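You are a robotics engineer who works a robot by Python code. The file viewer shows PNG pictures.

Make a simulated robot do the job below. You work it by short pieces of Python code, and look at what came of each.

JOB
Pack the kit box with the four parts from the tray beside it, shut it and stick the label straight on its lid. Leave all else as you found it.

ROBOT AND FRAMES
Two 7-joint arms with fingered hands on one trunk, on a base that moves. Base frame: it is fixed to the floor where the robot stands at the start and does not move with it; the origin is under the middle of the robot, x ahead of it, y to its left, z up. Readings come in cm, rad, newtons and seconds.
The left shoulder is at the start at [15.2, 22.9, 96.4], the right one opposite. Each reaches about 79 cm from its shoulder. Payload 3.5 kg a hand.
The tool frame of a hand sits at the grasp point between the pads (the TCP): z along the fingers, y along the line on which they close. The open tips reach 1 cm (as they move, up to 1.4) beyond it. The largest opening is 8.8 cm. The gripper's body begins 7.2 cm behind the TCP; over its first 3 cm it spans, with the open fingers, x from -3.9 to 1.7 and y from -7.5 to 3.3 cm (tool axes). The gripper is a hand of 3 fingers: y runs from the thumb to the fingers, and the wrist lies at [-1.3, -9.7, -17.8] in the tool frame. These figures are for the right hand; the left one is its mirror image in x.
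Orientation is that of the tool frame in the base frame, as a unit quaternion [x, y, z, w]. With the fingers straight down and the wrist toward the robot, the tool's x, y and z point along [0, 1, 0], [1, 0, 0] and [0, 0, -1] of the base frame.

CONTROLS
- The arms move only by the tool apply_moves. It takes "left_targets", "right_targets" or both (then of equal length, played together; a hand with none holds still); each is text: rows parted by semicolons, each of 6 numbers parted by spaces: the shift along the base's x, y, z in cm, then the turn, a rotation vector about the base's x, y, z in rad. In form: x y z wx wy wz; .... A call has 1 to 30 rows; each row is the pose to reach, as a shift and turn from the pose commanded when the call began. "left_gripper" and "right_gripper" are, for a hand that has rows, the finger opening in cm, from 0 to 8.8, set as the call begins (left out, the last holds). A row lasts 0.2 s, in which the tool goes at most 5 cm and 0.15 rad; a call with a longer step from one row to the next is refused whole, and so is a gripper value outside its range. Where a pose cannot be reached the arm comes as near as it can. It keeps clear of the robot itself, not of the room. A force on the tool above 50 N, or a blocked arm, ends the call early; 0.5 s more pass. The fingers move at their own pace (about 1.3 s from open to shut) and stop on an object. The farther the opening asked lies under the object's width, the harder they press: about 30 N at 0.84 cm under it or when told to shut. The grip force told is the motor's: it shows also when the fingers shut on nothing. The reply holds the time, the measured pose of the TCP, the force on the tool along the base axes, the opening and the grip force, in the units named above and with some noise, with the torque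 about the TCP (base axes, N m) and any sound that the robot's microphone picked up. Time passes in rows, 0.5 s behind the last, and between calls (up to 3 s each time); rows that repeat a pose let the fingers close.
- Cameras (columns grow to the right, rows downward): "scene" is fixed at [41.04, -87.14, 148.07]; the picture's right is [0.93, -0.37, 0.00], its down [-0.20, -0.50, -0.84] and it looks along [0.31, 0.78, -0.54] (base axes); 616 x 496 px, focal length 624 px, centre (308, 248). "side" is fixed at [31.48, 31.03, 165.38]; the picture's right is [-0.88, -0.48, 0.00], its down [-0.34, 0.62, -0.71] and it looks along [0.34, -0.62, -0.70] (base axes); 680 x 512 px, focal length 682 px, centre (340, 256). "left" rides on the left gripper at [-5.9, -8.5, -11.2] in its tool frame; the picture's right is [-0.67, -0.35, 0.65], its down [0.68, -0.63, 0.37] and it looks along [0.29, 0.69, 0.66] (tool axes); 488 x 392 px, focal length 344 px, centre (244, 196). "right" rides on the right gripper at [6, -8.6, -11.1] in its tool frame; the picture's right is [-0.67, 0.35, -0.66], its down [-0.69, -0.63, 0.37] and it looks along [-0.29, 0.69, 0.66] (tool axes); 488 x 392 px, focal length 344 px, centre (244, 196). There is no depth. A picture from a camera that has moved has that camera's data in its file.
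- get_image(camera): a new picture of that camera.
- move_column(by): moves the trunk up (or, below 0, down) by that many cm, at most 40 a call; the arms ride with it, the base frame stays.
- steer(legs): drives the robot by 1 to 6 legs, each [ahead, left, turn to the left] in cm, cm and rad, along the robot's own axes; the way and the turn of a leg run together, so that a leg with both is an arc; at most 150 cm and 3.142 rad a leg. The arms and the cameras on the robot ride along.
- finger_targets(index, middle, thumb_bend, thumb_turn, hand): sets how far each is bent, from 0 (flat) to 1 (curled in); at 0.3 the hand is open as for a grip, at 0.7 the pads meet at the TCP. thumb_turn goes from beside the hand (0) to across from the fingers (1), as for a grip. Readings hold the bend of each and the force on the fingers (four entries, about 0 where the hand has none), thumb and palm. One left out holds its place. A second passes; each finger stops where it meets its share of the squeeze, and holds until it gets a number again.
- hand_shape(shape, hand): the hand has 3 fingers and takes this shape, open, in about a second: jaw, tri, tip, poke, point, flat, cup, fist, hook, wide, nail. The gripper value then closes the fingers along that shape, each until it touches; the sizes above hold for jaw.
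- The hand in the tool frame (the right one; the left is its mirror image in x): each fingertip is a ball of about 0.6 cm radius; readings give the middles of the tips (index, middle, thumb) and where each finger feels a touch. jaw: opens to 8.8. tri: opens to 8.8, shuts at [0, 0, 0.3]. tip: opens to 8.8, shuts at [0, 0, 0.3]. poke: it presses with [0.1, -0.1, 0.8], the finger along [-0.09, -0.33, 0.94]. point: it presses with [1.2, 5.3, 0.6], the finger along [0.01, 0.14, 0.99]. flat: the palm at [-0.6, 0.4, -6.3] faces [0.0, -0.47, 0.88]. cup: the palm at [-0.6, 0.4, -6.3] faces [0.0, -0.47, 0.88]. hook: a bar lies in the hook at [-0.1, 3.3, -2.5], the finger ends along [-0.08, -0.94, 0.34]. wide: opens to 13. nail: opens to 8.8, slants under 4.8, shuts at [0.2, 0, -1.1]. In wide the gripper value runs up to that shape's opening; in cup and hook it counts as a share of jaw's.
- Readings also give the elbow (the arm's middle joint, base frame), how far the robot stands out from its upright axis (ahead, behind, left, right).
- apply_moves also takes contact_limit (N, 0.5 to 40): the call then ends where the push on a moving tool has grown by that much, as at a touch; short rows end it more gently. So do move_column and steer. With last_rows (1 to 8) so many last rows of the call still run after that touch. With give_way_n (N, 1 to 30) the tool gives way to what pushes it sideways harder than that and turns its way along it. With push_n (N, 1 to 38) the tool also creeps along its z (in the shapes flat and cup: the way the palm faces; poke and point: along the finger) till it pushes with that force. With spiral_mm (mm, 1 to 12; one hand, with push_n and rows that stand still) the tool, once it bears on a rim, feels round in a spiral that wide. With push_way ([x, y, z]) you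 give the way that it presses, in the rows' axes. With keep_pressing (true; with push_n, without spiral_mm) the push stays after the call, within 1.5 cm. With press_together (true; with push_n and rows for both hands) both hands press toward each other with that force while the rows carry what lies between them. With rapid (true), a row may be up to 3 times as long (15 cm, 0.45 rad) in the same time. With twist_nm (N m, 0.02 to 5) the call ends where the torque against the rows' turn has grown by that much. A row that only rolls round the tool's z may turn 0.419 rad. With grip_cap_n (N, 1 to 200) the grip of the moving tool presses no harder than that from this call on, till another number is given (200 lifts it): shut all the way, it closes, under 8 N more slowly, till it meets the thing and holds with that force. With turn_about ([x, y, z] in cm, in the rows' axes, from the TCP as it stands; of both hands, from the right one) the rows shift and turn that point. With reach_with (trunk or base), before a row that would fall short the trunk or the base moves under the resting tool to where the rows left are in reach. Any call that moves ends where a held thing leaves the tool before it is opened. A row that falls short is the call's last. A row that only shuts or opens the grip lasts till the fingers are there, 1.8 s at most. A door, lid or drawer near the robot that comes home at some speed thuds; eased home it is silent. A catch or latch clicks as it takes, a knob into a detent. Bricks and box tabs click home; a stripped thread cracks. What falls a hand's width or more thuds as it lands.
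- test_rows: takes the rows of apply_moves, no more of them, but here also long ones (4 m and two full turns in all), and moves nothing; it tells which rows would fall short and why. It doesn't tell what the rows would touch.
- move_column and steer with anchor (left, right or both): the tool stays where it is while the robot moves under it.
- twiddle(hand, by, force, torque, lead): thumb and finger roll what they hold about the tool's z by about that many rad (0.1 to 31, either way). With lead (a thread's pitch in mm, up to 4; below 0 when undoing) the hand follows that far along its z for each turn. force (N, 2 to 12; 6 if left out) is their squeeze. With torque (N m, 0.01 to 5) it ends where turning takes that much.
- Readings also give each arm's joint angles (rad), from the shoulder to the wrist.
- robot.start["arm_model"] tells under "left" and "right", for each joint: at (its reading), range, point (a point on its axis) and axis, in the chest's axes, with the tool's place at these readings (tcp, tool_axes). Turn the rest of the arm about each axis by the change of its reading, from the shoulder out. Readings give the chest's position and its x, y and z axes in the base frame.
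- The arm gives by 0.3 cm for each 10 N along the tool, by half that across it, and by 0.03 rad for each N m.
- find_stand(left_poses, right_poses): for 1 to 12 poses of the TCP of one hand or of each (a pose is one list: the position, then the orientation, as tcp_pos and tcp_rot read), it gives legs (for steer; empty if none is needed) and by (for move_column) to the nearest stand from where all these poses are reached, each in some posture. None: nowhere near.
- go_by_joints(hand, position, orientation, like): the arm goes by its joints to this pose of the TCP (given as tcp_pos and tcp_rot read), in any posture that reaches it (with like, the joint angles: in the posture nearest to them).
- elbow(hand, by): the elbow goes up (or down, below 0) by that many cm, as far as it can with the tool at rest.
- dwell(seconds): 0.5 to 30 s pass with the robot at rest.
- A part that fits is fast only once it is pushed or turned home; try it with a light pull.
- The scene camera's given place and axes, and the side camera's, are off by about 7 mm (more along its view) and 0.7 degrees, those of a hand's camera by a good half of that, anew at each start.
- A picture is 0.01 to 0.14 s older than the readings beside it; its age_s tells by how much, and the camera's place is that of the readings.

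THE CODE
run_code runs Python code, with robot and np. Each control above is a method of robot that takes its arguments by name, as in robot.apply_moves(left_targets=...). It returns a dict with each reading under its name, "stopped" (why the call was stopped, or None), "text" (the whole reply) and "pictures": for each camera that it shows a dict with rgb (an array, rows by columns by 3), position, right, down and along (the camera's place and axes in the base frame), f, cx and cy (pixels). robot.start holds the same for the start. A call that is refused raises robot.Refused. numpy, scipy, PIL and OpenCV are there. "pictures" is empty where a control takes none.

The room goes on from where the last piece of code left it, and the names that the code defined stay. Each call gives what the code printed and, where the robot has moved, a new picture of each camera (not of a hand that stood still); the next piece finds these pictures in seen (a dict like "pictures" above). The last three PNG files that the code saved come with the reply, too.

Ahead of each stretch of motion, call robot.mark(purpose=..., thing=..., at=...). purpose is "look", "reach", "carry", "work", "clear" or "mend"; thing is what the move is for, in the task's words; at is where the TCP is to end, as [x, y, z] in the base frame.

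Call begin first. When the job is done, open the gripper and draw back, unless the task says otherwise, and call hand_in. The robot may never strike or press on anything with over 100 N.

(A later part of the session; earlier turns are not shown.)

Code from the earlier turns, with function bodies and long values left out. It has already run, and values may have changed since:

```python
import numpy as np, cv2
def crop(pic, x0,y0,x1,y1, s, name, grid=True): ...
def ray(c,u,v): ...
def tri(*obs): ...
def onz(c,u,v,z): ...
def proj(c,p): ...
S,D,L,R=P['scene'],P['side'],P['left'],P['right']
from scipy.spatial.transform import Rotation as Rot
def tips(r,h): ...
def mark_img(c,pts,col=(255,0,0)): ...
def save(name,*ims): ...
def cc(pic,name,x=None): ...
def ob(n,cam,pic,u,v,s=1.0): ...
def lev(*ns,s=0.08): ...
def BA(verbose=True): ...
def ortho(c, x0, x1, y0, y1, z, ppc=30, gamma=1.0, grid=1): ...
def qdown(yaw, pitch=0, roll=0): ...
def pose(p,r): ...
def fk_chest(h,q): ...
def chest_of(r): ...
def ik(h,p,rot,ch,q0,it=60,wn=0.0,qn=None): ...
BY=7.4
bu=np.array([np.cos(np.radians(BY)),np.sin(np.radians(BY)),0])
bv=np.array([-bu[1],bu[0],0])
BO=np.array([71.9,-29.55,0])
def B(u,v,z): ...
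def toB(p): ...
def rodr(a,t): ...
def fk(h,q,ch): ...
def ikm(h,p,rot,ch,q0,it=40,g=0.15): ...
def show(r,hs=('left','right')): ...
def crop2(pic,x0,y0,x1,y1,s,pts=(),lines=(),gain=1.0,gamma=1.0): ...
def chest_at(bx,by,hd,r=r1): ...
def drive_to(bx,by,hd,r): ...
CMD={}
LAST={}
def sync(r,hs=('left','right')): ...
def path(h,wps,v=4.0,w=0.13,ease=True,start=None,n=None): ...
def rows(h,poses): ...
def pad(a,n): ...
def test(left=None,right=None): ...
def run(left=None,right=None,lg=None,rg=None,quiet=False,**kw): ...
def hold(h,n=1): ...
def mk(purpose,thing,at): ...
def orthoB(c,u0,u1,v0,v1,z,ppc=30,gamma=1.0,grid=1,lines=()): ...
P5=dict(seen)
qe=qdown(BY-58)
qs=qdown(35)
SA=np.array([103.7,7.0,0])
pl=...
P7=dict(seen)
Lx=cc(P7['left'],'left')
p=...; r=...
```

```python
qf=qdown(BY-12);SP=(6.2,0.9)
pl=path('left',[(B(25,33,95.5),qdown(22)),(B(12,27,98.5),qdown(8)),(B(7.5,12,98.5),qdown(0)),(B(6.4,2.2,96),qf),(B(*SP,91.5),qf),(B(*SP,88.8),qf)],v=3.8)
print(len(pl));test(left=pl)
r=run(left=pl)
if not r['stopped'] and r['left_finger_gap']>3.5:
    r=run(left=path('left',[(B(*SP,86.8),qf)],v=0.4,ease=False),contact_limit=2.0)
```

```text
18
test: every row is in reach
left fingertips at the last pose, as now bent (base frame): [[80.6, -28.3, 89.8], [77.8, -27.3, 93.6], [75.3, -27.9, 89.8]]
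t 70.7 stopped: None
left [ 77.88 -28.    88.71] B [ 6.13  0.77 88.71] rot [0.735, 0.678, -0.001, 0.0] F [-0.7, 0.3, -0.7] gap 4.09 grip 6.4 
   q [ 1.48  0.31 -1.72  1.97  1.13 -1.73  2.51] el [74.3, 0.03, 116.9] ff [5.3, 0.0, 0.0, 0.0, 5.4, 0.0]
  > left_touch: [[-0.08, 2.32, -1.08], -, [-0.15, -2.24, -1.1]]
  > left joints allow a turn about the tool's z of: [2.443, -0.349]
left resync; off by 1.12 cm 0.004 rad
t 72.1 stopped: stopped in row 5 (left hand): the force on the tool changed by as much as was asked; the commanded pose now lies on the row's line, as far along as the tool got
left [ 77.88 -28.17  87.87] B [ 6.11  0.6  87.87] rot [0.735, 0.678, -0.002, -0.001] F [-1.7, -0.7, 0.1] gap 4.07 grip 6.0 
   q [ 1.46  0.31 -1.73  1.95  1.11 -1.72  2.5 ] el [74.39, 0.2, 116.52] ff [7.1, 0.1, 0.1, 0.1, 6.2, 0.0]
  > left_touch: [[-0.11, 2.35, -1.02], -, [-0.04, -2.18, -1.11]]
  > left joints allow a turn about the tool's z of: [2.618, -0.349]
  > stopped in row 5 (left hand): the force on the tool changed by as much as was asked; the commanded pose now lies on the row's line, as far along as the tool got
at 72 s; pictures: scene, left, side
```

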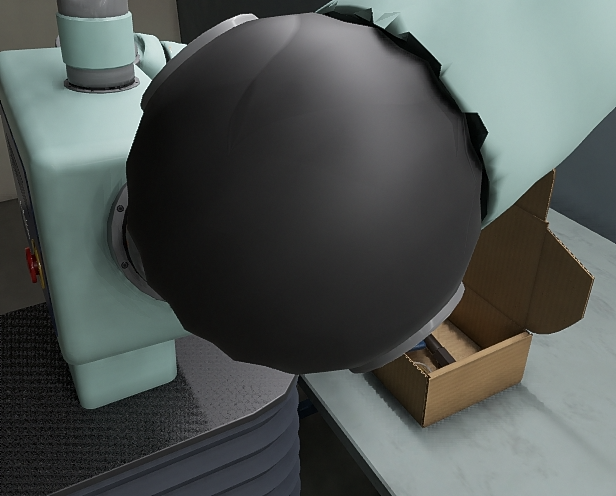

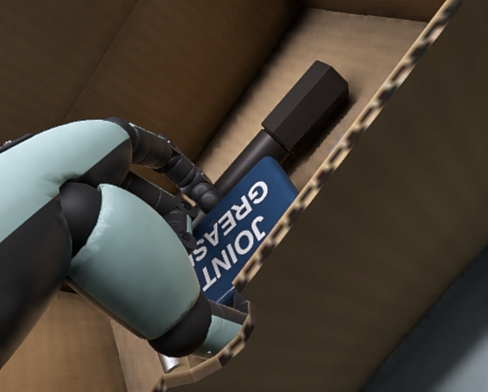

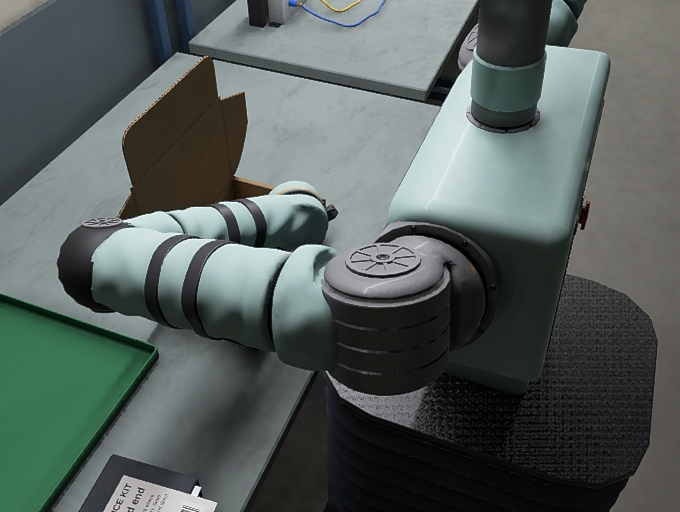

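```python
mk('clear','grease sachet',B(7,3,100))
r=run(left=hold('left',1),lg=4.9,quiet=True);print(r['left_finger_gap'],r['left_finger forces'],r['left_force'])
r=run(left=path('left',[(B(6.3,0.8,92),qf),(B(7.2,2.5,103),qdown(-8))],v=3.8))
```

```text
4.91 [2.1, 0.0, 0.0, 0.1, 0.0, 0.1] [-2.2, -0.2, 1.3]
t 74.9 stopped: None
left [ 78.87 -25.95 102.91] B [  7.38   2.67 102.91] rot [0.754, 0.657, 0.002, 0.001] F [0.4, 0.7, 0.2] gap 4.91 grip 0.0 
   q [ 1.73  0.55 -1.49  2.18  1.49 -1.77  2.38] el [74.19, 4.31, 127.53] ff [0.0, 0.1, 0.0, 0.0, 0.1, 0.0]
  > left joints allow a turn about the tool's z of: [2.793, -0.524]
at 75 s; pictures: scene, left, side
```

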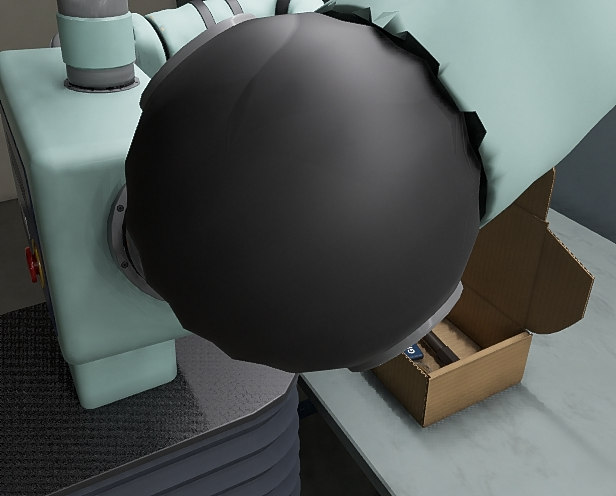

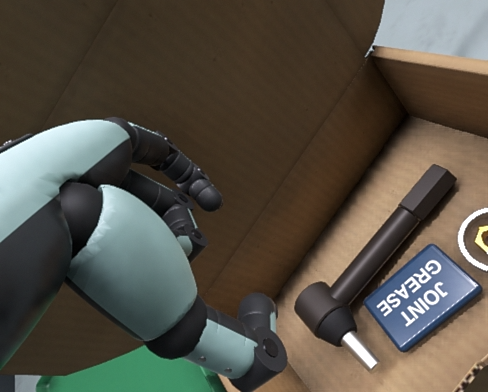

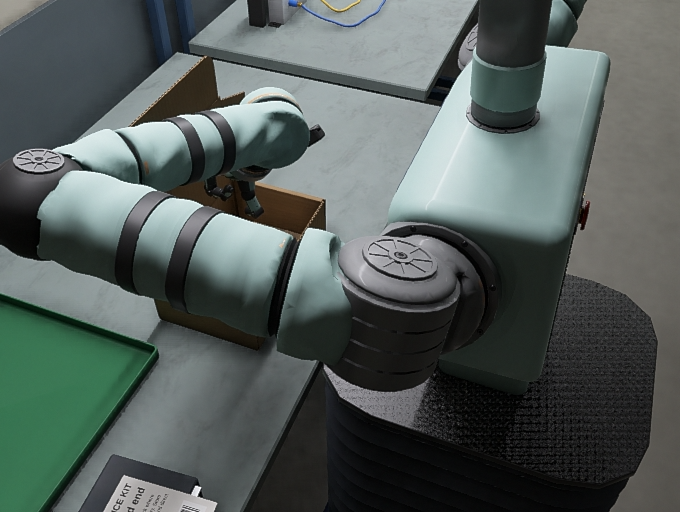

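```python
P8=dict(seen);r8=LAST['r']
AB=np.array([bu,bv,[0,0,1]]).T
def qB(z,y):
    z=np.array(z,float);z/=np.linalg.norm(z);y=np.array(y,float);y-=z*(y@z);y/=np.linalg.norm(y)
    return Rot.from_matrix(AB@np.array([np.cross(y,z),y,z]).T)
def at(pB,rot,off): return B(*pB)-rot.apply(off)
FT={'left':np.array([0.27,4.94,0.23]),'right':np.array([-0.22,4.97,0.2])}
def mir(a): return [a[0],-a[1],a[2]]
qt=qdown(BY-10)
LPs=[('tuck0',at((17.8,4,116.8),qt,FT['left']),qt),('tuck1',at((11,4,106.3),qt,FT['left']),qt)]
q0_=qB((0,-1,-0.35),(1,0,0));q1_=qB((0.3,-1,-0.35),(1,0,0))
LPs+=[('dust0',at((17.8,17,103.5),q0_,FT['left']),q0_),('dust1',at((11,8,103.5),q1_,FT['left']),q1_),('dust2',at((5,11,100),q1_,FT['left']),q1_)]
ql=qB((np.cos(.35),0.08,-np.sin(.35)),(0,0,1));qp=qB((np.cos(.35),0,-np.sin(.35)),(0,0,1))
LPs+=[('lbl',B(-7.5,42,93.7),ql),('lbl-',B(-12,41.7,93.7),ql),('place',B(3.3,0,96.5),qp)]
qs_=qB((0.7,0.6,-0.38),(0.65,-0.75,0))
q0r=qB((0,1,-0.35),(1,0,0));q1r=qB((0.3,1,-0.35),(1,0,0))
RPs=[('sup',at((15.4,-7,104),qs_,FT['right']),qs_),('dust0',at((17.8,-17,103.5),q0r,FT['right']),q0r),('dust1',at((11,-8,103.5),q1r,FT['right']),q1r),('dust2',at((5,-11,100),q1r,FT['right']),q1r),('press',B(11,0,96),qdown(BY+50,20))]
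def ikpath(h,poses,ch,q,pr=True):
    p0,R0,_=fk(h,q,ch);prev=(p0,Rot.from_matrix(R0))
    for n,p,r_ in poses:
        mm=9;em=0
        for pp,rr in path(h,[(p,r_)],v=6,w=0.25,ease=False,start=prev):
            q,e,mg,el=ikm(h,pp,rr,ch,q,it=12,g=0.08);mm=min(mm,mg);em=max(em,e)
        prev=(p,r_)
        if pr: print('  ',h,n,q,'err %.1f (%.1f) mg %.2f (%.2f)'%(e,em,mg,mm),'el',toB(el),'wr',toB(p+r_.apply([1.3 if h=='left' else -1.3,-9.7,-17.8])))
    return q
for ub,vb in [(-42,3),(-45,3)]:
    b=B(ub,vb,0);ch=chest_at(b[0],b[1],np.radians(BY),r8);print(ub,vb)
    ikpath('left',LPs,ch,np.array(r8['left_joint angles']));ikpath('right',RPs,ch,np.array(r8['right_joint angles']))
```

```text
-42 3
   left tuck0 [ 1.78  0.71 -1.25  1.55  1.73 -1.62  1.57] err 0.0 (0.0) mg 0.97 (0.41) el [ -8.53  33.34 131.32] wr [  3.56   7.56 134.83]
   left tuck1 [ 1.64  0.75 -1.37  1.91  1.49 -1.59  1.9 ] err 0.0 (0.0) mg 0.61 (0.61) el [ -8.37  35.64 127.17] wr [ -3.24   7.56 124.33]
   left dust0 [ 0.75  1.05 -0.79  1.67  2.13 -0.36  0.58] err 0.0 (0.0) mg 0.73 (0.55) el [-20.92  49.71 111.34] wr [  3.16  34.36 108.48]
   left dust1 [ 1.43  1.01 -1.83  2.12  2.33  1.02  0.01] err 0.0 (0.0) mg 0.39 (0.39) el [-12.68  44.55 122.62] wr [ -8.    20.95 106.94]
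   left dust2 [ 1.28  1.09 -1.9   2.26  2.1   1.15 -0.04] err 0.0 (0.0) mg 0.25 (0.25) el [-15.23  47.38 120.  ] wr [-14.    23.95 103.44]
   left lbl [ 0.58  1.4  -1.83  2.03  0.96  2.26 -1.44] err 0.0 (0.0) mg 0.49 (0.13) el [-30.21  55.56 115.62] wr [-27.58  41.59  90.67]
   left lbl- [ 0.4   1.43 -1.75  2.08  0.79  2.32 -1.53] err 0.0 (0.0) mg 0.43 (0.43) el [-33.21  56.15 115.21] wr [-32.08  41.29  90.67]
   left place [ 0.81  0.27 -1.49  1.67  1.33  2.05 -2.13] err 0.0 (0.0) mg 0.67 (0.33) el [-17.2   29.25  99.94] wr [-16.75   1.3   93.49]
   right sup [ 0.49  0.26 -0.55  2.02  0.07 -1.47  2.5 ] err 0.0 (0.0) mg 0.49 (0.09) el [-23.54 -25.85  95.8 ] wr [ -7.1   -6.97 109.83]
   right dust0 [ 1.36  1.29 -1.77  1.6   0.7   0.52  1.92] err 0.0 (0.0) mg 0.79 (0.46) el [-18.59 -44.4  124.33] wr [  3.13 -34.35 108.43]
   right dust1 [ 0.29  0.67 -0.39  2.11  0.7  -0.68  1.7 ] err 0.0 (0.0) mg 0.40 (0.40) el [-29.37 -38.25  98.62] wr [ -8.02 -20.93 106.88]
   right dust2 [ 0.04  0.75 -0.36  2.23  0.65 -0.52  1.61] err 0.0 (0.0) mg 0.29 (0.29) el [-36.83 -40.77  98.84] wr [-14.02 -23.93 103.38]
   right press [ 1.18  0.85 -1.31  1.73  0.94 -0.51  0.74] err 0.0 (0.0) mg 0.78 (0.36) el [-12.37 -36.38 115.78] wr [  2.22 -12.48 109.41]
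-45 3
   left tuck0 [ 1.77  0.66 -1.24  1.39  1.71 -1.58  1.46] err 0.0 (0.0) mg 1.06 (0.43) el [-11.04  31.9  130.64] wr [  3.56   7.56 134.83]
   left tuck1 [ 1.63  0.72 -1.36  1.78  1.48 -1.54  1.79] err 0.0 (0.0) mg 0.73 (0.73) el [-11.12  35.06 126.51] wr [ -3.24   7.56 124.33]
   left dust0 [ 0.79  0.96 -0.76  1.52  2.18 -0.46  0.54] err 0.0 (0.0) mg 0.68 (0.68) el [-22.15  47.77 110.35] wr [  3.16  34.36 108.48]
   left dust1 [ 1.48  0.98 -1.87  2.01  2.34  0.94  0.12] err 0.0 (0.0) mg 0.50 (0.50) el [-14.83  43.34 123.58] wr [ -8.    20.95 106.94]
   left dust2 [ 1.35  1.06 -1.93  2.16  2.13  1.09  0.06] err 0.0 (0.0) mg 0.35 (0.35) el [-17.16  46.33 121.16] wr [-14.    23.95 103.44]
   left lbl [ 0.67  1.38 -1.86  1.98  1.07  2.2  -1.38] err 0.0 (0.0) mg 0.53 (0.20) el [-31.4   55.03 115.75] wr [-27.58  41.59  90.67]
   left lbl- [ 0.53  1.41 -1.81  2.05  0.9   2.29 -1.48] err 0.0 (0.0) mg 0.46 (0.46) el [-34.05  55.73 115.41] wr [-32.08  41.29  90.67]
   left place [ 0.92  0.27 -1.54  1.59  1.44  2.06 -2.04] err 0.0 (0.0) mg 0.67 (0.38) el [-17.89  28.61 102.22] wr [-16.75   1.3   93.49]
   right sup [ 0.57  0.27 -0.53  1.91  0.08 -1.41  2.5 ] err 0.0 (0.0) mg 0.50 (0.14) el [-24.55 -25.8   97.  ] wr [ -7.1   -6.97 109.83]
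   right dust0 [ 1.44  1.19 -1.88  1.45  0.7   0.61  1.95] err 0.0 (0.0) mg 0.68 (0.58) el [-19.19 -42.3  124.7 ] wr [  3.13 -34.35 108.43]
   right dust1 [ 0.38  0.68 -0.42  2.    0.73 -0.63  1.68] err 0.0 (0.0) mg 0.51 (0.51) el [-29.86 -38.08  99.62] wr [ -8.02 -20.93 106.88]
   right dust2 [ 0.14  0.76 -0.39  2.13  0.68 -0.5   1.61] err 0.0 (0.0) mg 0.38 (0.38) el [-36.94 -40.71  99.24] wr [-14.02 -23.93 103.38]
   right press [ 1.32  0.82 -1.47  1.59  1.01 -0.35  0.69] err 0.0 (0.0) mg 0.92 (0.46) el [-13.68 -34.55 118.61] wr [  2.22 -12.48 109.41]
at 75 s; pictures: none, as the robot has not moved
```

```python
b=B(-44.5,3.5,0);leg=drive_to(b[0],b[1],np.radians(BY),r8);print(leg)
mk('reach','lid of the kit box',B(-8.5,-1,103))
r=robot.steer(legs=[leg]);print(r['stopped'],r['robot x, y, heading'],toB(list(r['robot x, y, heading'][:2])+[0]))
r=robot.hand_shape(shape='jaw',hand='left');LAST['r']=r;sync(r);show(r);print(r['left_fingertips'])
```

```text
[-15.71739252270898, -3.9533622495499543, 0.011154364647580406]
None [27.27, -31.81, 0.13] [-44.55   3.51   0.  ]
t 77.1 stopped: None
left [ 63.8  -31.5  102.82] B [ -8.28  -0.89 102.82] rot [0.75, 0.661, 0.0, 0.001] F [0.1, 0.1, -0.8] gap 8.0 grip 0.1 
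   q [ 1.72  0.55 -1.49  2.18  1.49 -1.77  2.38] el [58.8, -1.58, 127.53] ff [0.1, 0.0, 0.0, 0.0, 0.0, 0.0]
right [ 66.94 -65.57 128.52] B [ -9.56 -35.08 128.52] rot [0.661, 0.751, 0.0, -0.002] F [0.0, -0.2, 0.3] gap 8.76 grip 0.0 
   q [ 0.92  2.31 -0.42  2.05  2.48 -1.34  0.78] el [31.57, -79.42, 139.6] ff [0.0, 0.0, 0.1, 0.1, 0.1, 0.0]
[[-0.49, 4.78, 0.28], [0.92, 4.46, 0.29], [-0.14, -4.92, 0.18]]
at 77 s; pictures: scene, right, left, side
```

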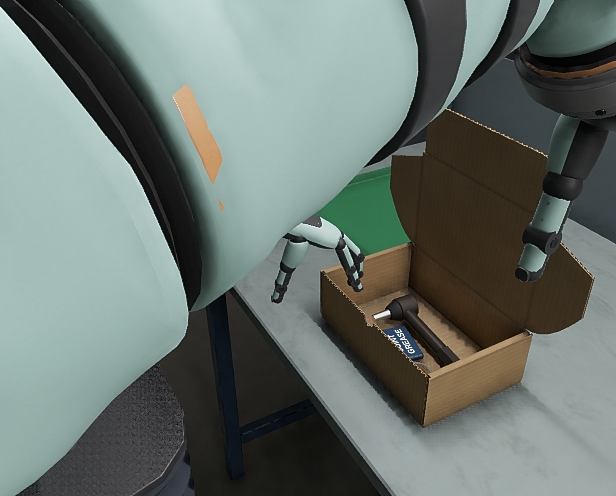

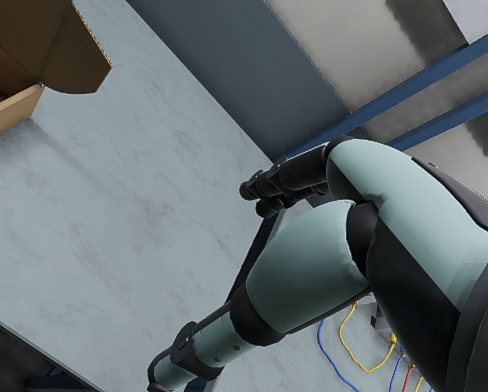

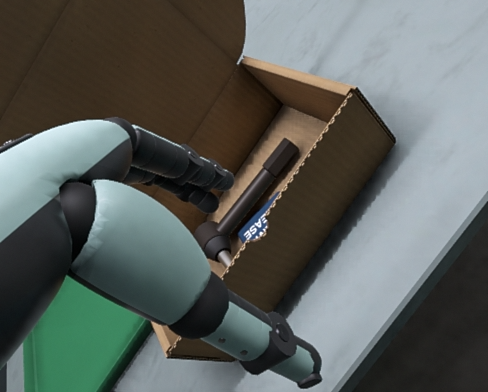

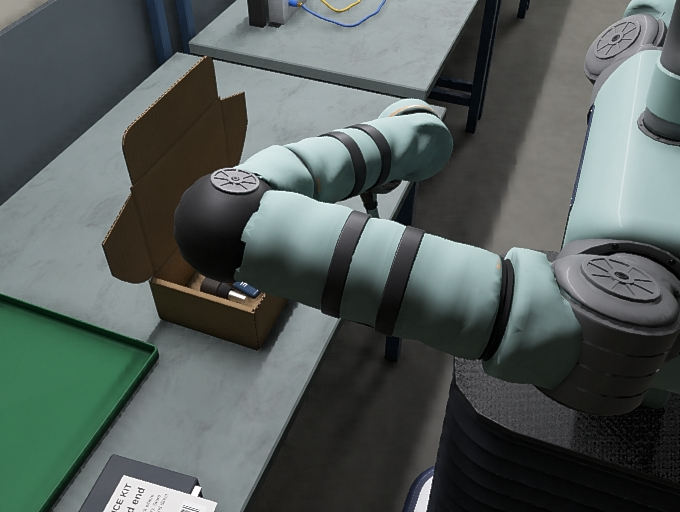

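```python
r9=LAST['r'];P9=dict(seen)
HU,HZ=16.3,94.65;LL=15.95;LW=11.65;TL=7.4;TW=11.3
BOXOFF=[0,0,0]
def lidfr(th):
    t=np.radians(th);return np.array([HU,0,HZ]),np.array([-np.cos(t),0,np.sin(t)]),np.array([-np.sin(t),0,-np.cos(t)])
def lidpt(th,s,v,n=0):
    o,es,en=lidfr(th);return o+s*es+n*en+np.array([0,v,0])
def dustpt(th,ph,sg,rr,s,off=0):
    p=np.radians(ph);return lidpt(th,s,sg*(LW+rr*np.cos(p)+off*np.sin(p)),rr*np.sin(p)-off*np.cos(p))
def tuckpt(th,al,t,v,off=0):
    a=np.radians(al);return lidpt(th,LL+t*np.cos(a)+off*np.sin(a),v,t*np.sin(a)-off*np.cos(a))
DUST=[(0,0.5),(2,1.2),(4,2.5),(6,4.7),(7.45,7.15),(7.45,12.6),(0,15.3)]
TUCK=[(0,-TW),(5.2,-TW),(6.7,-10.7),(TL,-9.0),(TL,9.0),(6.7,10.7),(5.2,TW),(0,TW)]
def panels(th,pl_,pr_,al):
    return {'lid':[lidpt(th,0,-LW),lidpt(th,LL,-LW),lidpt(th,LL,LW),lidpt(th,0,LW)],
     'dustL':[dustpt(th,pl_,1,*a) for a in DUST],'dustR':[dustpt(th,pr_,-1,*a) for a in DUST],
     'tuck':[tuckpt(th,al,*a) for a in TUCK],
     'front':[np.array(a) for a in[(0,-12.8,86.4),(0,-12.8,94.7),(0,12.8,94.7),(0,12.8,86.4)]],
     'wallL':[np.array(a) for a in[(0,12.8,86.4),(0,12.8,94.7),(16.4,12.8,94.7),(16.4,12.8,86.4)]],
     'wallR':[np.array(a) for a in[(0,-12.8,86.4),(0,-12.8,94.7),(16.4,-12.8,94.7),(16.4,-12.8,86.4)]]}
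def plines(*a,only=None): return [[B(*p) for p in poly+[poly[0]]] for k,poly in panels(*a).items() if only is None or k in only]
def seg(a,b,ra,rb,n): return [(np.array(a)+(np.array(b)-np.array(a))*k/(n-1),ra+(rb-ra)*k/(n-1)) for k in range(n)]
def handmodel(h,gap=8.8):
    g=gap/2+0.57;k=gap/8.8
    parts={}
    f=[]
    for x in (0.45,-0.9):
        dip=(x,g+0.9-0.4*k,-1.2);pip=(x,3.4+1.6*k,-2.6-0.3*k)
        f+=seg((x,g,0.2),dip,0.62,0.7,3)+seg(dip,pip,0.7,0.8,3)+seg(pip,(x,2.2,-7.3),0.8,1.0,5)
    parts['fing']=f
    ip=(0,-g-0.1-1.2*(1-k),-2.2)
    parts['thumb']=seg((0,-g,0.1),ip,0.62,0.8,3)+seg(ip,(-0.3,-3.2-1.2*k,-5),0.8,1.0,3)+seg((-0.3,-3.2-1.2*k,-5.5),(-0.5,-3.6,-9),1.3,1.8,3)
    parts['palm']=seg((-0.9,1,-8.2),(-1.3,-5.4,-12.2),2.3,3.0,5)
    parts['wrist']=seg((-1.3,-7,-14.2),(-1.3,-9.7,-17.8),4,5,2)
    parts['cam']=seg((6,-8.6,-11.1),(6.6,-10,-12.4),1.8,1.8,2)+seg((6,-9,-12),(1,-7.5,-13.5),0.8,0.8,3)
    m=np.array([-1,1,1]) if h=='left' else np.ones(3)
    return {k_:(np.array([a*m for a,b in v]),np.array([b for a,b in v])) for k_,v in parts.items()}
def polydist(Pn,poly):
    poly=np.array(poly);n=np.cross(poly[1]-poly[0],poly[-1]-poly[0]);n/=np.linalg.norm(n)
    d=(Pn-poly[0])@n;Q=Pn-np.outer(d,n);ins=np.ones(len(Pn),bool);de=np.full(len(Pn),1e9);c=poly.mean(0)
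    for a,b in zip(poly,np.roll(poly,-1,0)):
        e=b-a;t=np.clip((Pn-a)@e/(e@e),0,1);de=np.minimum(de,np.linalg.norm(Pn-a-np.outer(t,e),axis=1))
        m=np.cross(n,e);ins&=np.sign((Q-a)@m)==np.sign((c-a)@m)
    return np.where(ins,np.abs(d),de)
def handpts(h,pose_,gap=8.8):
    return {k:((pose_[0]+pose_[1].apply(a)-BO)@AB,b) for k,(a,b) in handmodel(h,gap).items()}
def clear(h,pose_,state,gap=8.8,lim=1.0):
    out={}
    for k,(a,b) in handpts(h,pose_,gap).items():
        for n,poly in panels(*state).items():
            d=(polydist(a,poly)-b-0.15).min()
            if d<lim: out[k+'/'+n]=round(float(d),1)
        d=(a[:,2]-b-86.3)[a[:,0]+b>-9.3]
        if len(d) and d.min()<lim: out[k+'/table']=round(float(d.min()),1)
    return out
def handhand(pl_,pr_,gl=8.8,gr=8.8):
    a=handpts('left',pl_,gl);b=handpts('right',pr_,gr)
    return min((np.linalg.norm(a[i][0][:,None]-b[j][0][None],axis=2)-a[i][1][:,None]-b[j][1][None]).min() for i in a for j in b)
ln=plines(90,0,0,0)
save('a.png',crop2(cc(S,'scene'),300,90,616,440,3,lines=ln))
save('b.png',crop2(cc(D,'side'),80,40,360,360,3,lines=ln))
save('c.png',crop2(cc(P9['scene'],'scene'),300,90,616,440,3,lines=ln))
```

```text
at 77 s; pictures: a.png, b.png, c.png
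```

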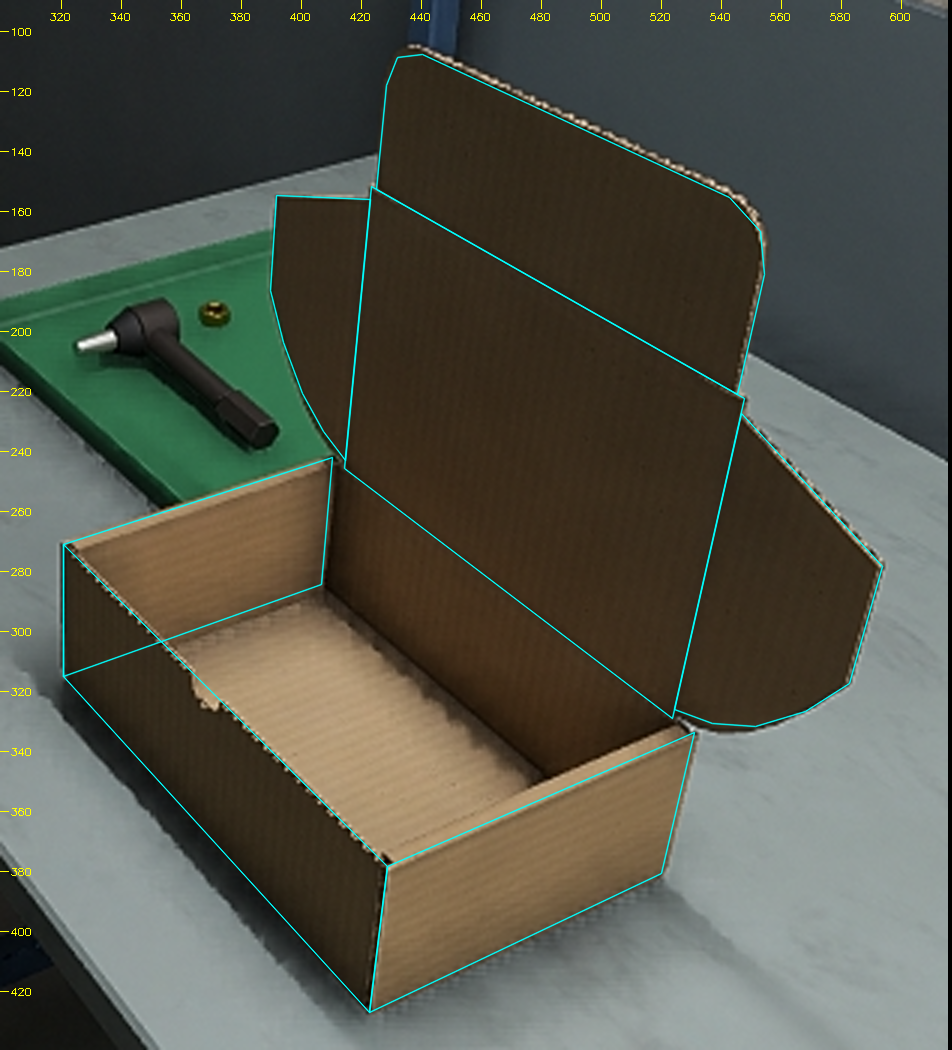

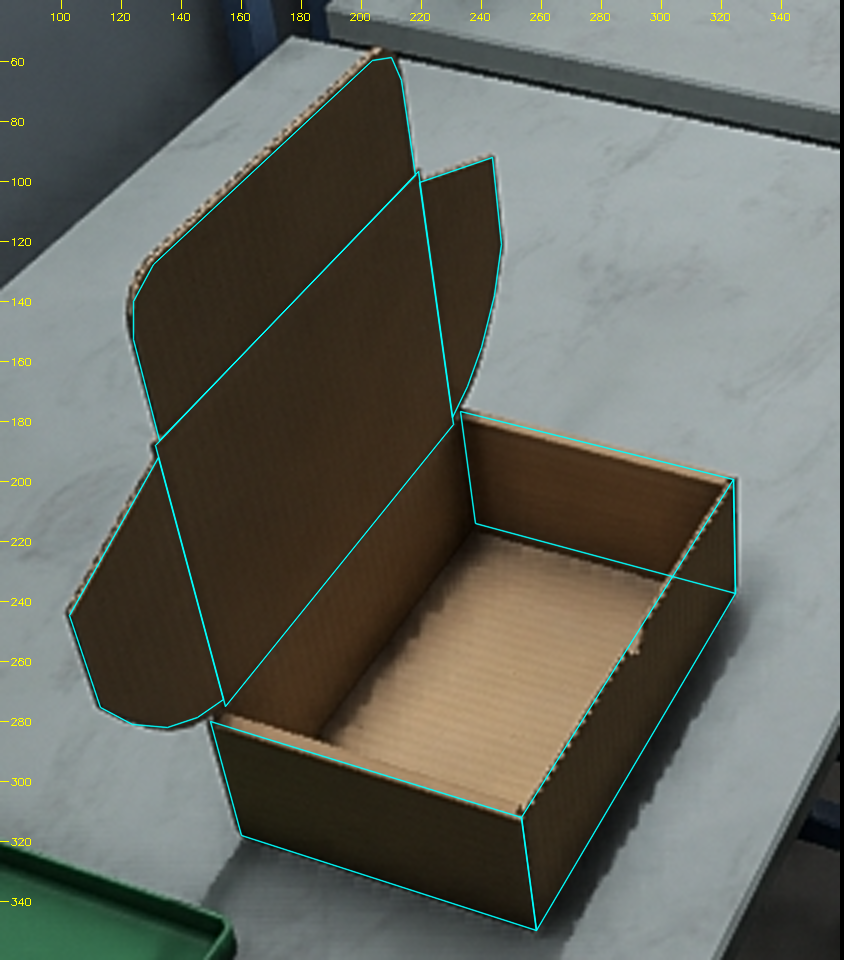

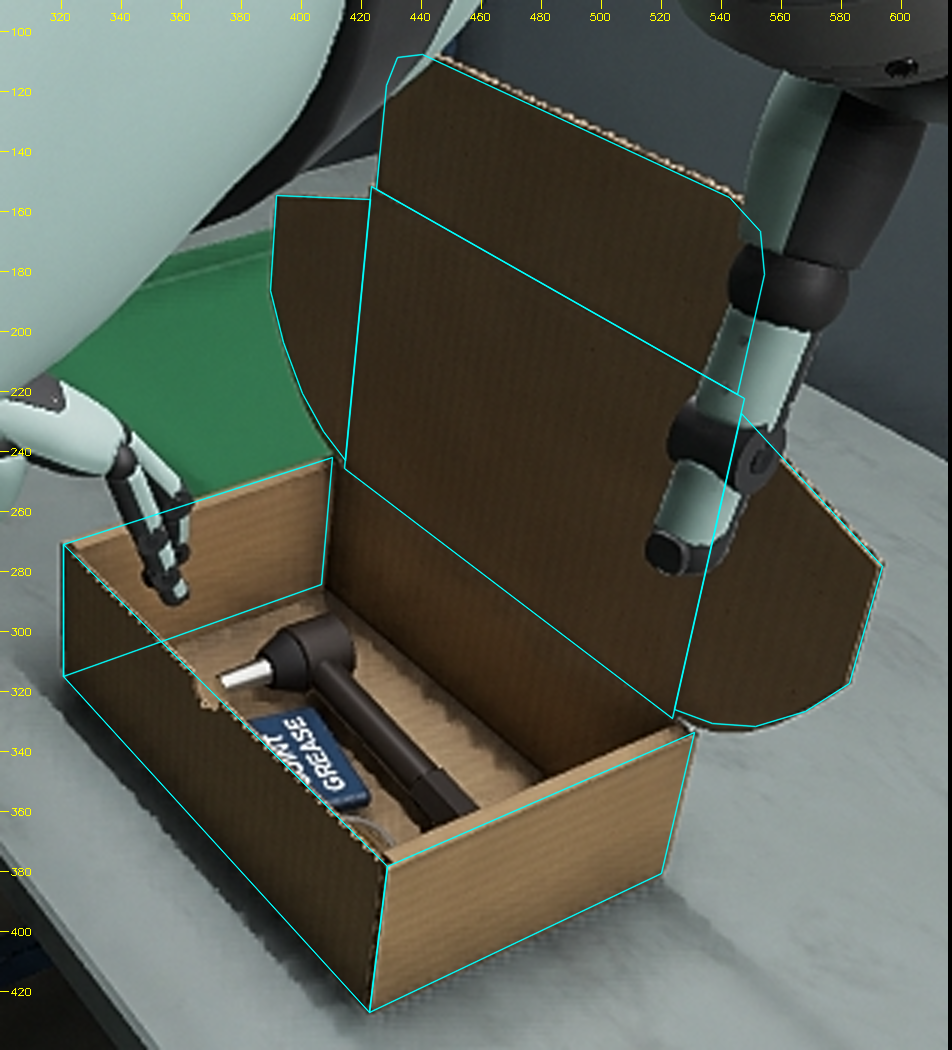

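```python
TL=7.7;TUCK=[(0,-TW),(5.4,-TW),(7.0,-10.7),(TL,-9.0),(TL,9.0),(7.0,10.7),(5.4,TW),(0,TW)]
qsup=qB((0.55,0.78,-0.25),(0.82,-0.57,0))
SUP=(at((15.45,-6.5,103.8),qsup,FT['right']),qsup)
qt=qdown(BY-4)
for al in (0,30,60,90,110,120,130):
    pl_=(at(tuckpt(90,al,6.0,2.5,0.75),qt,FT['left']),qt)
    print(al,clear('left',pl_,(90,0,0,al)),clear('right',SUP,(90,0,0,al)),round(handhand(pl_,SUP),1))
def pathn(h,wps,n,**k): return path(h,wps,n=n,**k)
wl=[(B(0,1,114),qdown(BY-10)),(at((13,2.5,121.5),qt,FT['left']),qt),(at((17.9,2.5,120.5),qt,FT['left']),qt),(at((18.0,2.5,116.8),qt,FT['left']),qt)]
wr=[(at((6,-17,110),qB((0.35,0.55,-0.75),(0.9,-0.4,0)),FT['right']),qB((0.35,0.55,-0.75),(0.9,-0.4,0))),(at((12.5,-8,104.2),qsup,FT['right']),qsup),SUP]
n=max(len(path('left',wl)),len(path('right',wr)));pl=pathn('left',wl,n);pr=pathn('right',wr,n);print(n)
for a,b in zip(pl,pr): print(toB(a[0]),toB(b[0]),clear('left',a,(90,0,0,0)),clear('right',b,(90,0,0,0)),round(handhand(a,b),1))
test(left=pl,right=pr)
```

```text
0 {'fing/tuck': -0.0} {'fing/lid': -0.0} 10.6
30 {'fing/tuck': -0.0} {'fing/lid': -0.0} 8.7
60 {'fing/tuck': -0.0} {'fing/lid': -0.0} 7.3
90 {'fing/tuck': 0.0} {'fing/lid': -0.0} 6.2
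110 {'fing/tuck': -0.0} {'fing/lid': -0.0, 'fing/tuck': 0.8} 4.3
120 {'fing/tuck': -0.0} {'fing/lid': -0.0, 'fing/tuck': -0.1, 'palm/tuck': 0.8} 3.4
130 {'fing/tuck': -0.0} {'fing/lid': -0.0, 'fing/tuck': -0.6} 2.6
15
[ -7.55  -0.71 104.  ] [ -8.88 -33.67 127.07] {} {} 28.2
[ -6.16  -0.37 106.12] [ -7.6  -31.11 124.45] {} {} 23.9
[ -4.7   -0.03 108.18] [ -6.29 -28.52 121.88] {} {} 19.7
[ -3.17   0.31 110.19] [ -4.92 -25.91 119.35] {} {} 15.8
[ -1.58   0.66 112.16] [ -3.49 -23.28 116.89] {} {} 12.5
[  0.07   1.01 114.08] [ -1.98 -20.6  114.52] {} {} 9.7
[  1.62   1.38 116.07] [ -0.38 -17.87 112.28] {} {} 8.2
[  3.12   1.76 118.1 ] [  1.26 -15.21 110.3 ] {} {} 8.3
[  4.77   2.13 120.02] [  2.63 -12.98 108.78] {} {} 10.2
[  6.81   2.46 121.48] [  3.79 -10.99 107.44] {} {} 12.9
[  9.32   2.61 121.66] [  4.97  -9.11 106.26] {} {} 15.0
[ 11.84   2.6  121.27] [  6.36  -7.27 105.27] {} {} 15.9
[ 13.02   2.58 119.45] [  8.16  -5.42 104.51] {} {} 15.0
[ 13.05   2.58 117.8 ] [ 10.25  -4.22 104.16] {'fing/tuck': 0.9} {} 12.5
[ 13.05   2.58 117.03] [ 11.31  -3.75 104.06] {'fing/tuck': 0.9} {'fing/lid': -0.0} 11.3
test: every row is in reach
left fingertips at the last pose, as now bent (base frame): [[89.3, -25.5, 116.9], [89.2, -24.1, 116.7], [79.4, -25.6, 116.9]]
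right fingertips at the last pose, as now bent (base frame): [[87.7, -33.8, 104.7], [87.7, -34.0, 103.3], [78.9, -29.3, 104.2]]
at 77 s; pictures: scene, side
```

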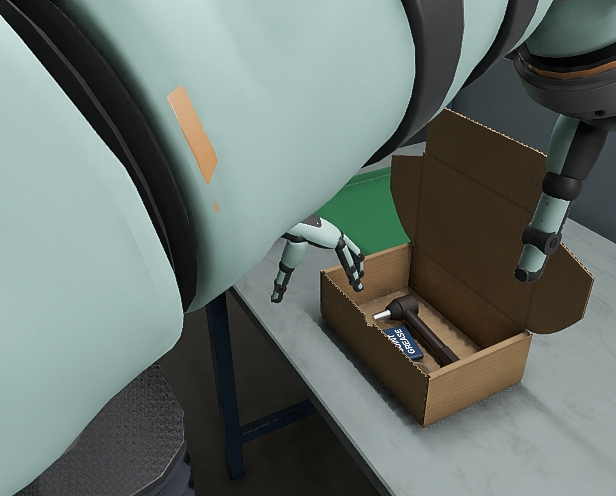

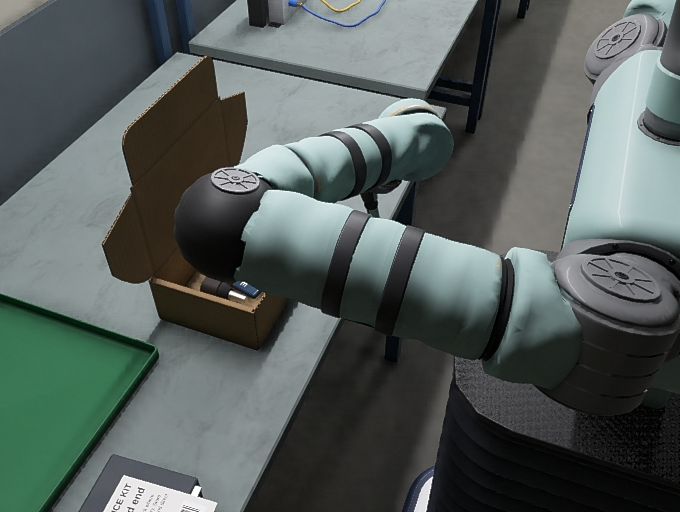

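```python
qsup=qB((0.55,0.78,-0.16),(0.82,-0.57,0))
SUP=(at((15.35,-6.5,102.9),qsup,FT['right']),qsup)
for al in (120,130): print(clear('right',SUP,(90,0,0,al)))
qm=qB((0.35,0.58,-0.7),(0.9,-0.4,0))
wr=[(at((6,-17,109.5),qm,FT['right']),qm),(at((12.5,-8,103.4),qsup,FT['right']),qsup),SUP]
n=max(len(path('left',wl)),len(path('right',wr)))+1;pl=pathn('left',wl,n);pr=pathn('right',wr,n)
print(min(handhand(a,b) for a,b in zip(pl,pr)),[clear('right',b,(90,0,0,0)) for b in pr[-4:]])
test(left=pl,right=pr)
mk('reach','tuck flap of the kit box',pl[-1][0])
r=run(left=pl,right=pr,lg=8.8,rg=8.8,grip_cap_n=200);print(toB(tips(r,'left')[0]),toB(tips(r,'right')[0]),toB(tips(r,'right')[1]))
```

```text
{'fing/lid': 0.1}
{'fing/lid': 0.1, 'fing/tuck': 0.4}
8.70887904668886 [{}, {}, {}, {'fing/lid': 0.1}]
test: every row is in reach
left fingertips at the last pose, as now bent (base frame): [[89.3, -25.5, 116.9], [89.2, -24.1, 116.7], [79.4, -25.6, 116.9]]
right fingertips at the last pose, as now bent (base frame): [[87.6, -33.8, 103.8], [87.6, -34.0, 102.4], [78.8, -29.4, 103.3]]
t 81.2 stopped: None
left [ 84.57 -25.3  117.02] B [ 13.11   2.58 117.02] rot [0.687, 0.727, 0.001, 0.001] F [-0.3, -0.2, 0.3] gap 8.61 grip 0.1 
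   q [ 1.83  0.59 -1.28  1.37  1.72 -1.65  1.64] el [57.9, -1.35, 131.58] ff [0.1, 0.1, 0.1, 0.0, 0.0, 0.0]
right [ 83.3  -31.87 103.23] B [ 11.01  -3.77 103.23] rot [0.655, 0.396, 0.552, -0.331] F [-0.5, -1.0, -1.1] gap 8.77 grip 0.1 
   q [ 0.48  0.52 -0.6   1.94 -0.02 -0.86  2.58] el [49.85, -65.51, 98.19] ff [0.0, 0.1, 0.0, 0.0, 0.0, 0.1]
  > left joints allow a turn about the tool's z of: [1.745, -1.222]
  > right joints allow a turn about the tool's z of: [1.396, -0.524]
[ 18.07   1.68 116.82] [ 15.18  -6.44 103.65] [ 15.14  -6.57 102.34]
at 81 s; pictures: scene, right, left, side
```

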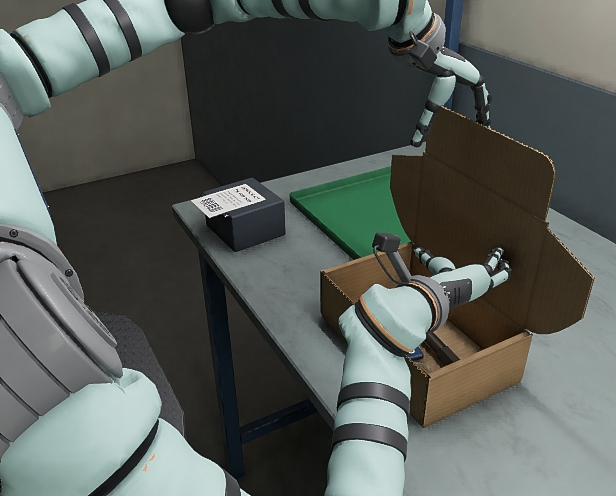

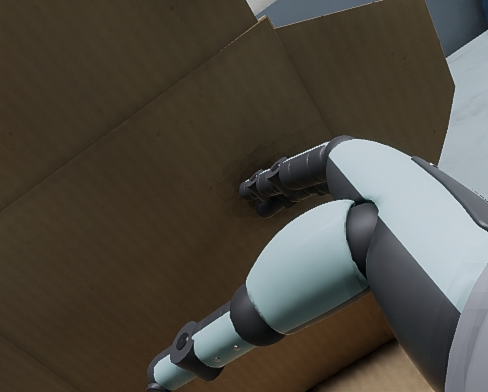

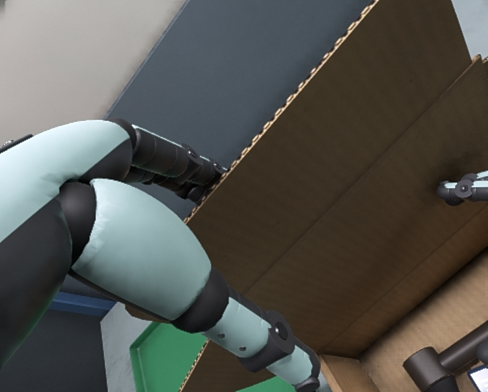

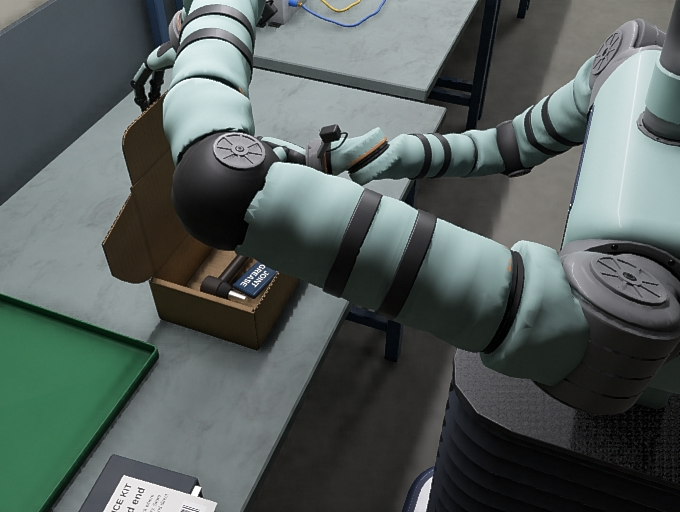

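```python
def tuckpose(al,th=89.3,t=6.0): return (at(tuckpt(th,al,t,2.5,0.75),qt,FT['left']),qt)
pl=[tuckpose(a) for a in (-3,6,16,28,42,56,70)]
pr=[(SUP[0]+0.35*bu,qsup)]
mk('work','tuck flap of the kit box',tuckpose(120)[0])
r=run(left=pl+[pl[-1]]*0,right=pr);print(toB(tips(r,'left')[0]),toB(tips(r,'right')[0]))
```

```text
t 83.1 stopped: None
left [ 77.27 -26.18 113.6 ] B [  5.76   2.65 113.6 ] rot [0.686, 0.728, 0.002, 0.004] F [2.4, 0.3, 3.5] gap 8.77 grip 0.1 
   q [ 1.8   0.68 -1.32  1.75  1.7  -1.72  1.96] el [57.17, 1.4, 131.74] ff [3.5, 0.0, 0.1, 0.0, 0.0, 0.1]
right [ 83.55 -31.85 103.16] B [ 11.26  -3.78 103.16] rot [0.655, 0.391, 0.554, -0.333] F [-3.2, -0.2, -1.0] gap 8.78 grip 0.2 
   q [ 0.48  0.52 -0.59  1.93 -0.03 -0.84  2.58] el [49.62, -65.54, 98.19] ff [3.4, 0.0, 0.1, 0.0, 0.1, 0.0]
  > left_touch: [[-0.58, 4.57, 0.44], -, -]
  > right_touch: [[0.79, 5.58, 0.43], -, -]
  > left joints allow a turn about the tool's z of: [2.269, -1.396]
  > right joints allow a turn about the tool's z of: [1.396, -0.524]
[ 10.72   1.76 113.43] [ 15.44  -6.46 103.62]
at 83 s; pictures: scene, right, left, side
```

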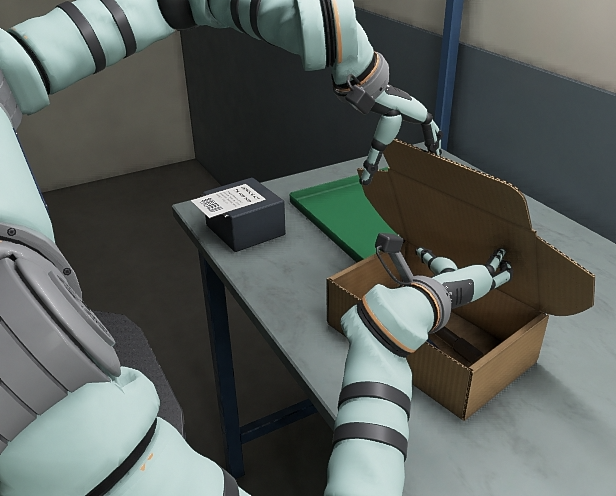

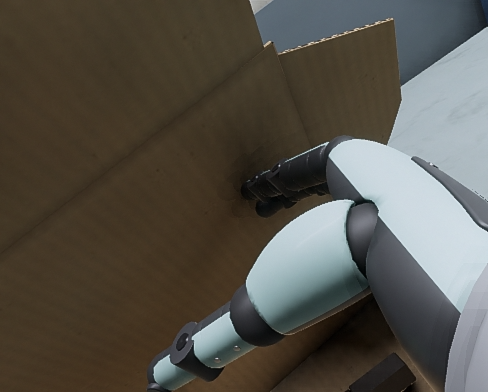

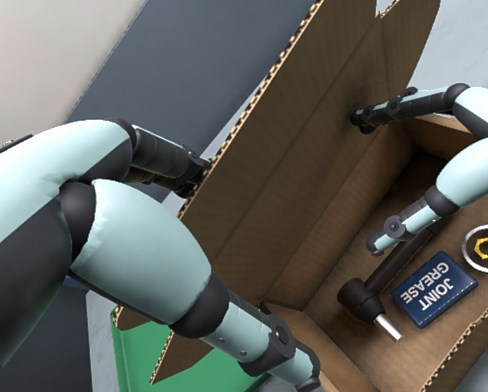

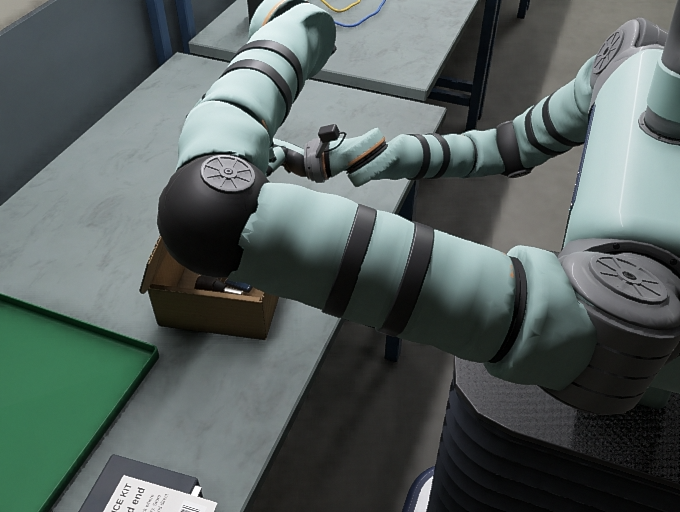

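```python
r10=LAST['r'];P10=dict(seen)
save('a.png',crop2(cc(P10['scene'],'scene'),310,120,616,440,3.5,gamma=0.7))
save('b.png',crop2(cc(P10['left'],'left'),90,0,488,392,2.5,gamma=0.6))
save('c.png',crop2(cc(P10['right'],'right'),0,0,488,392,2,gamma=0.55),crop2(cc(P10['side'],'side'),130,230,290,350,4,gamma=0.7))
```

```text
at 83 s; pictures: a.png, b.png, c.png
```

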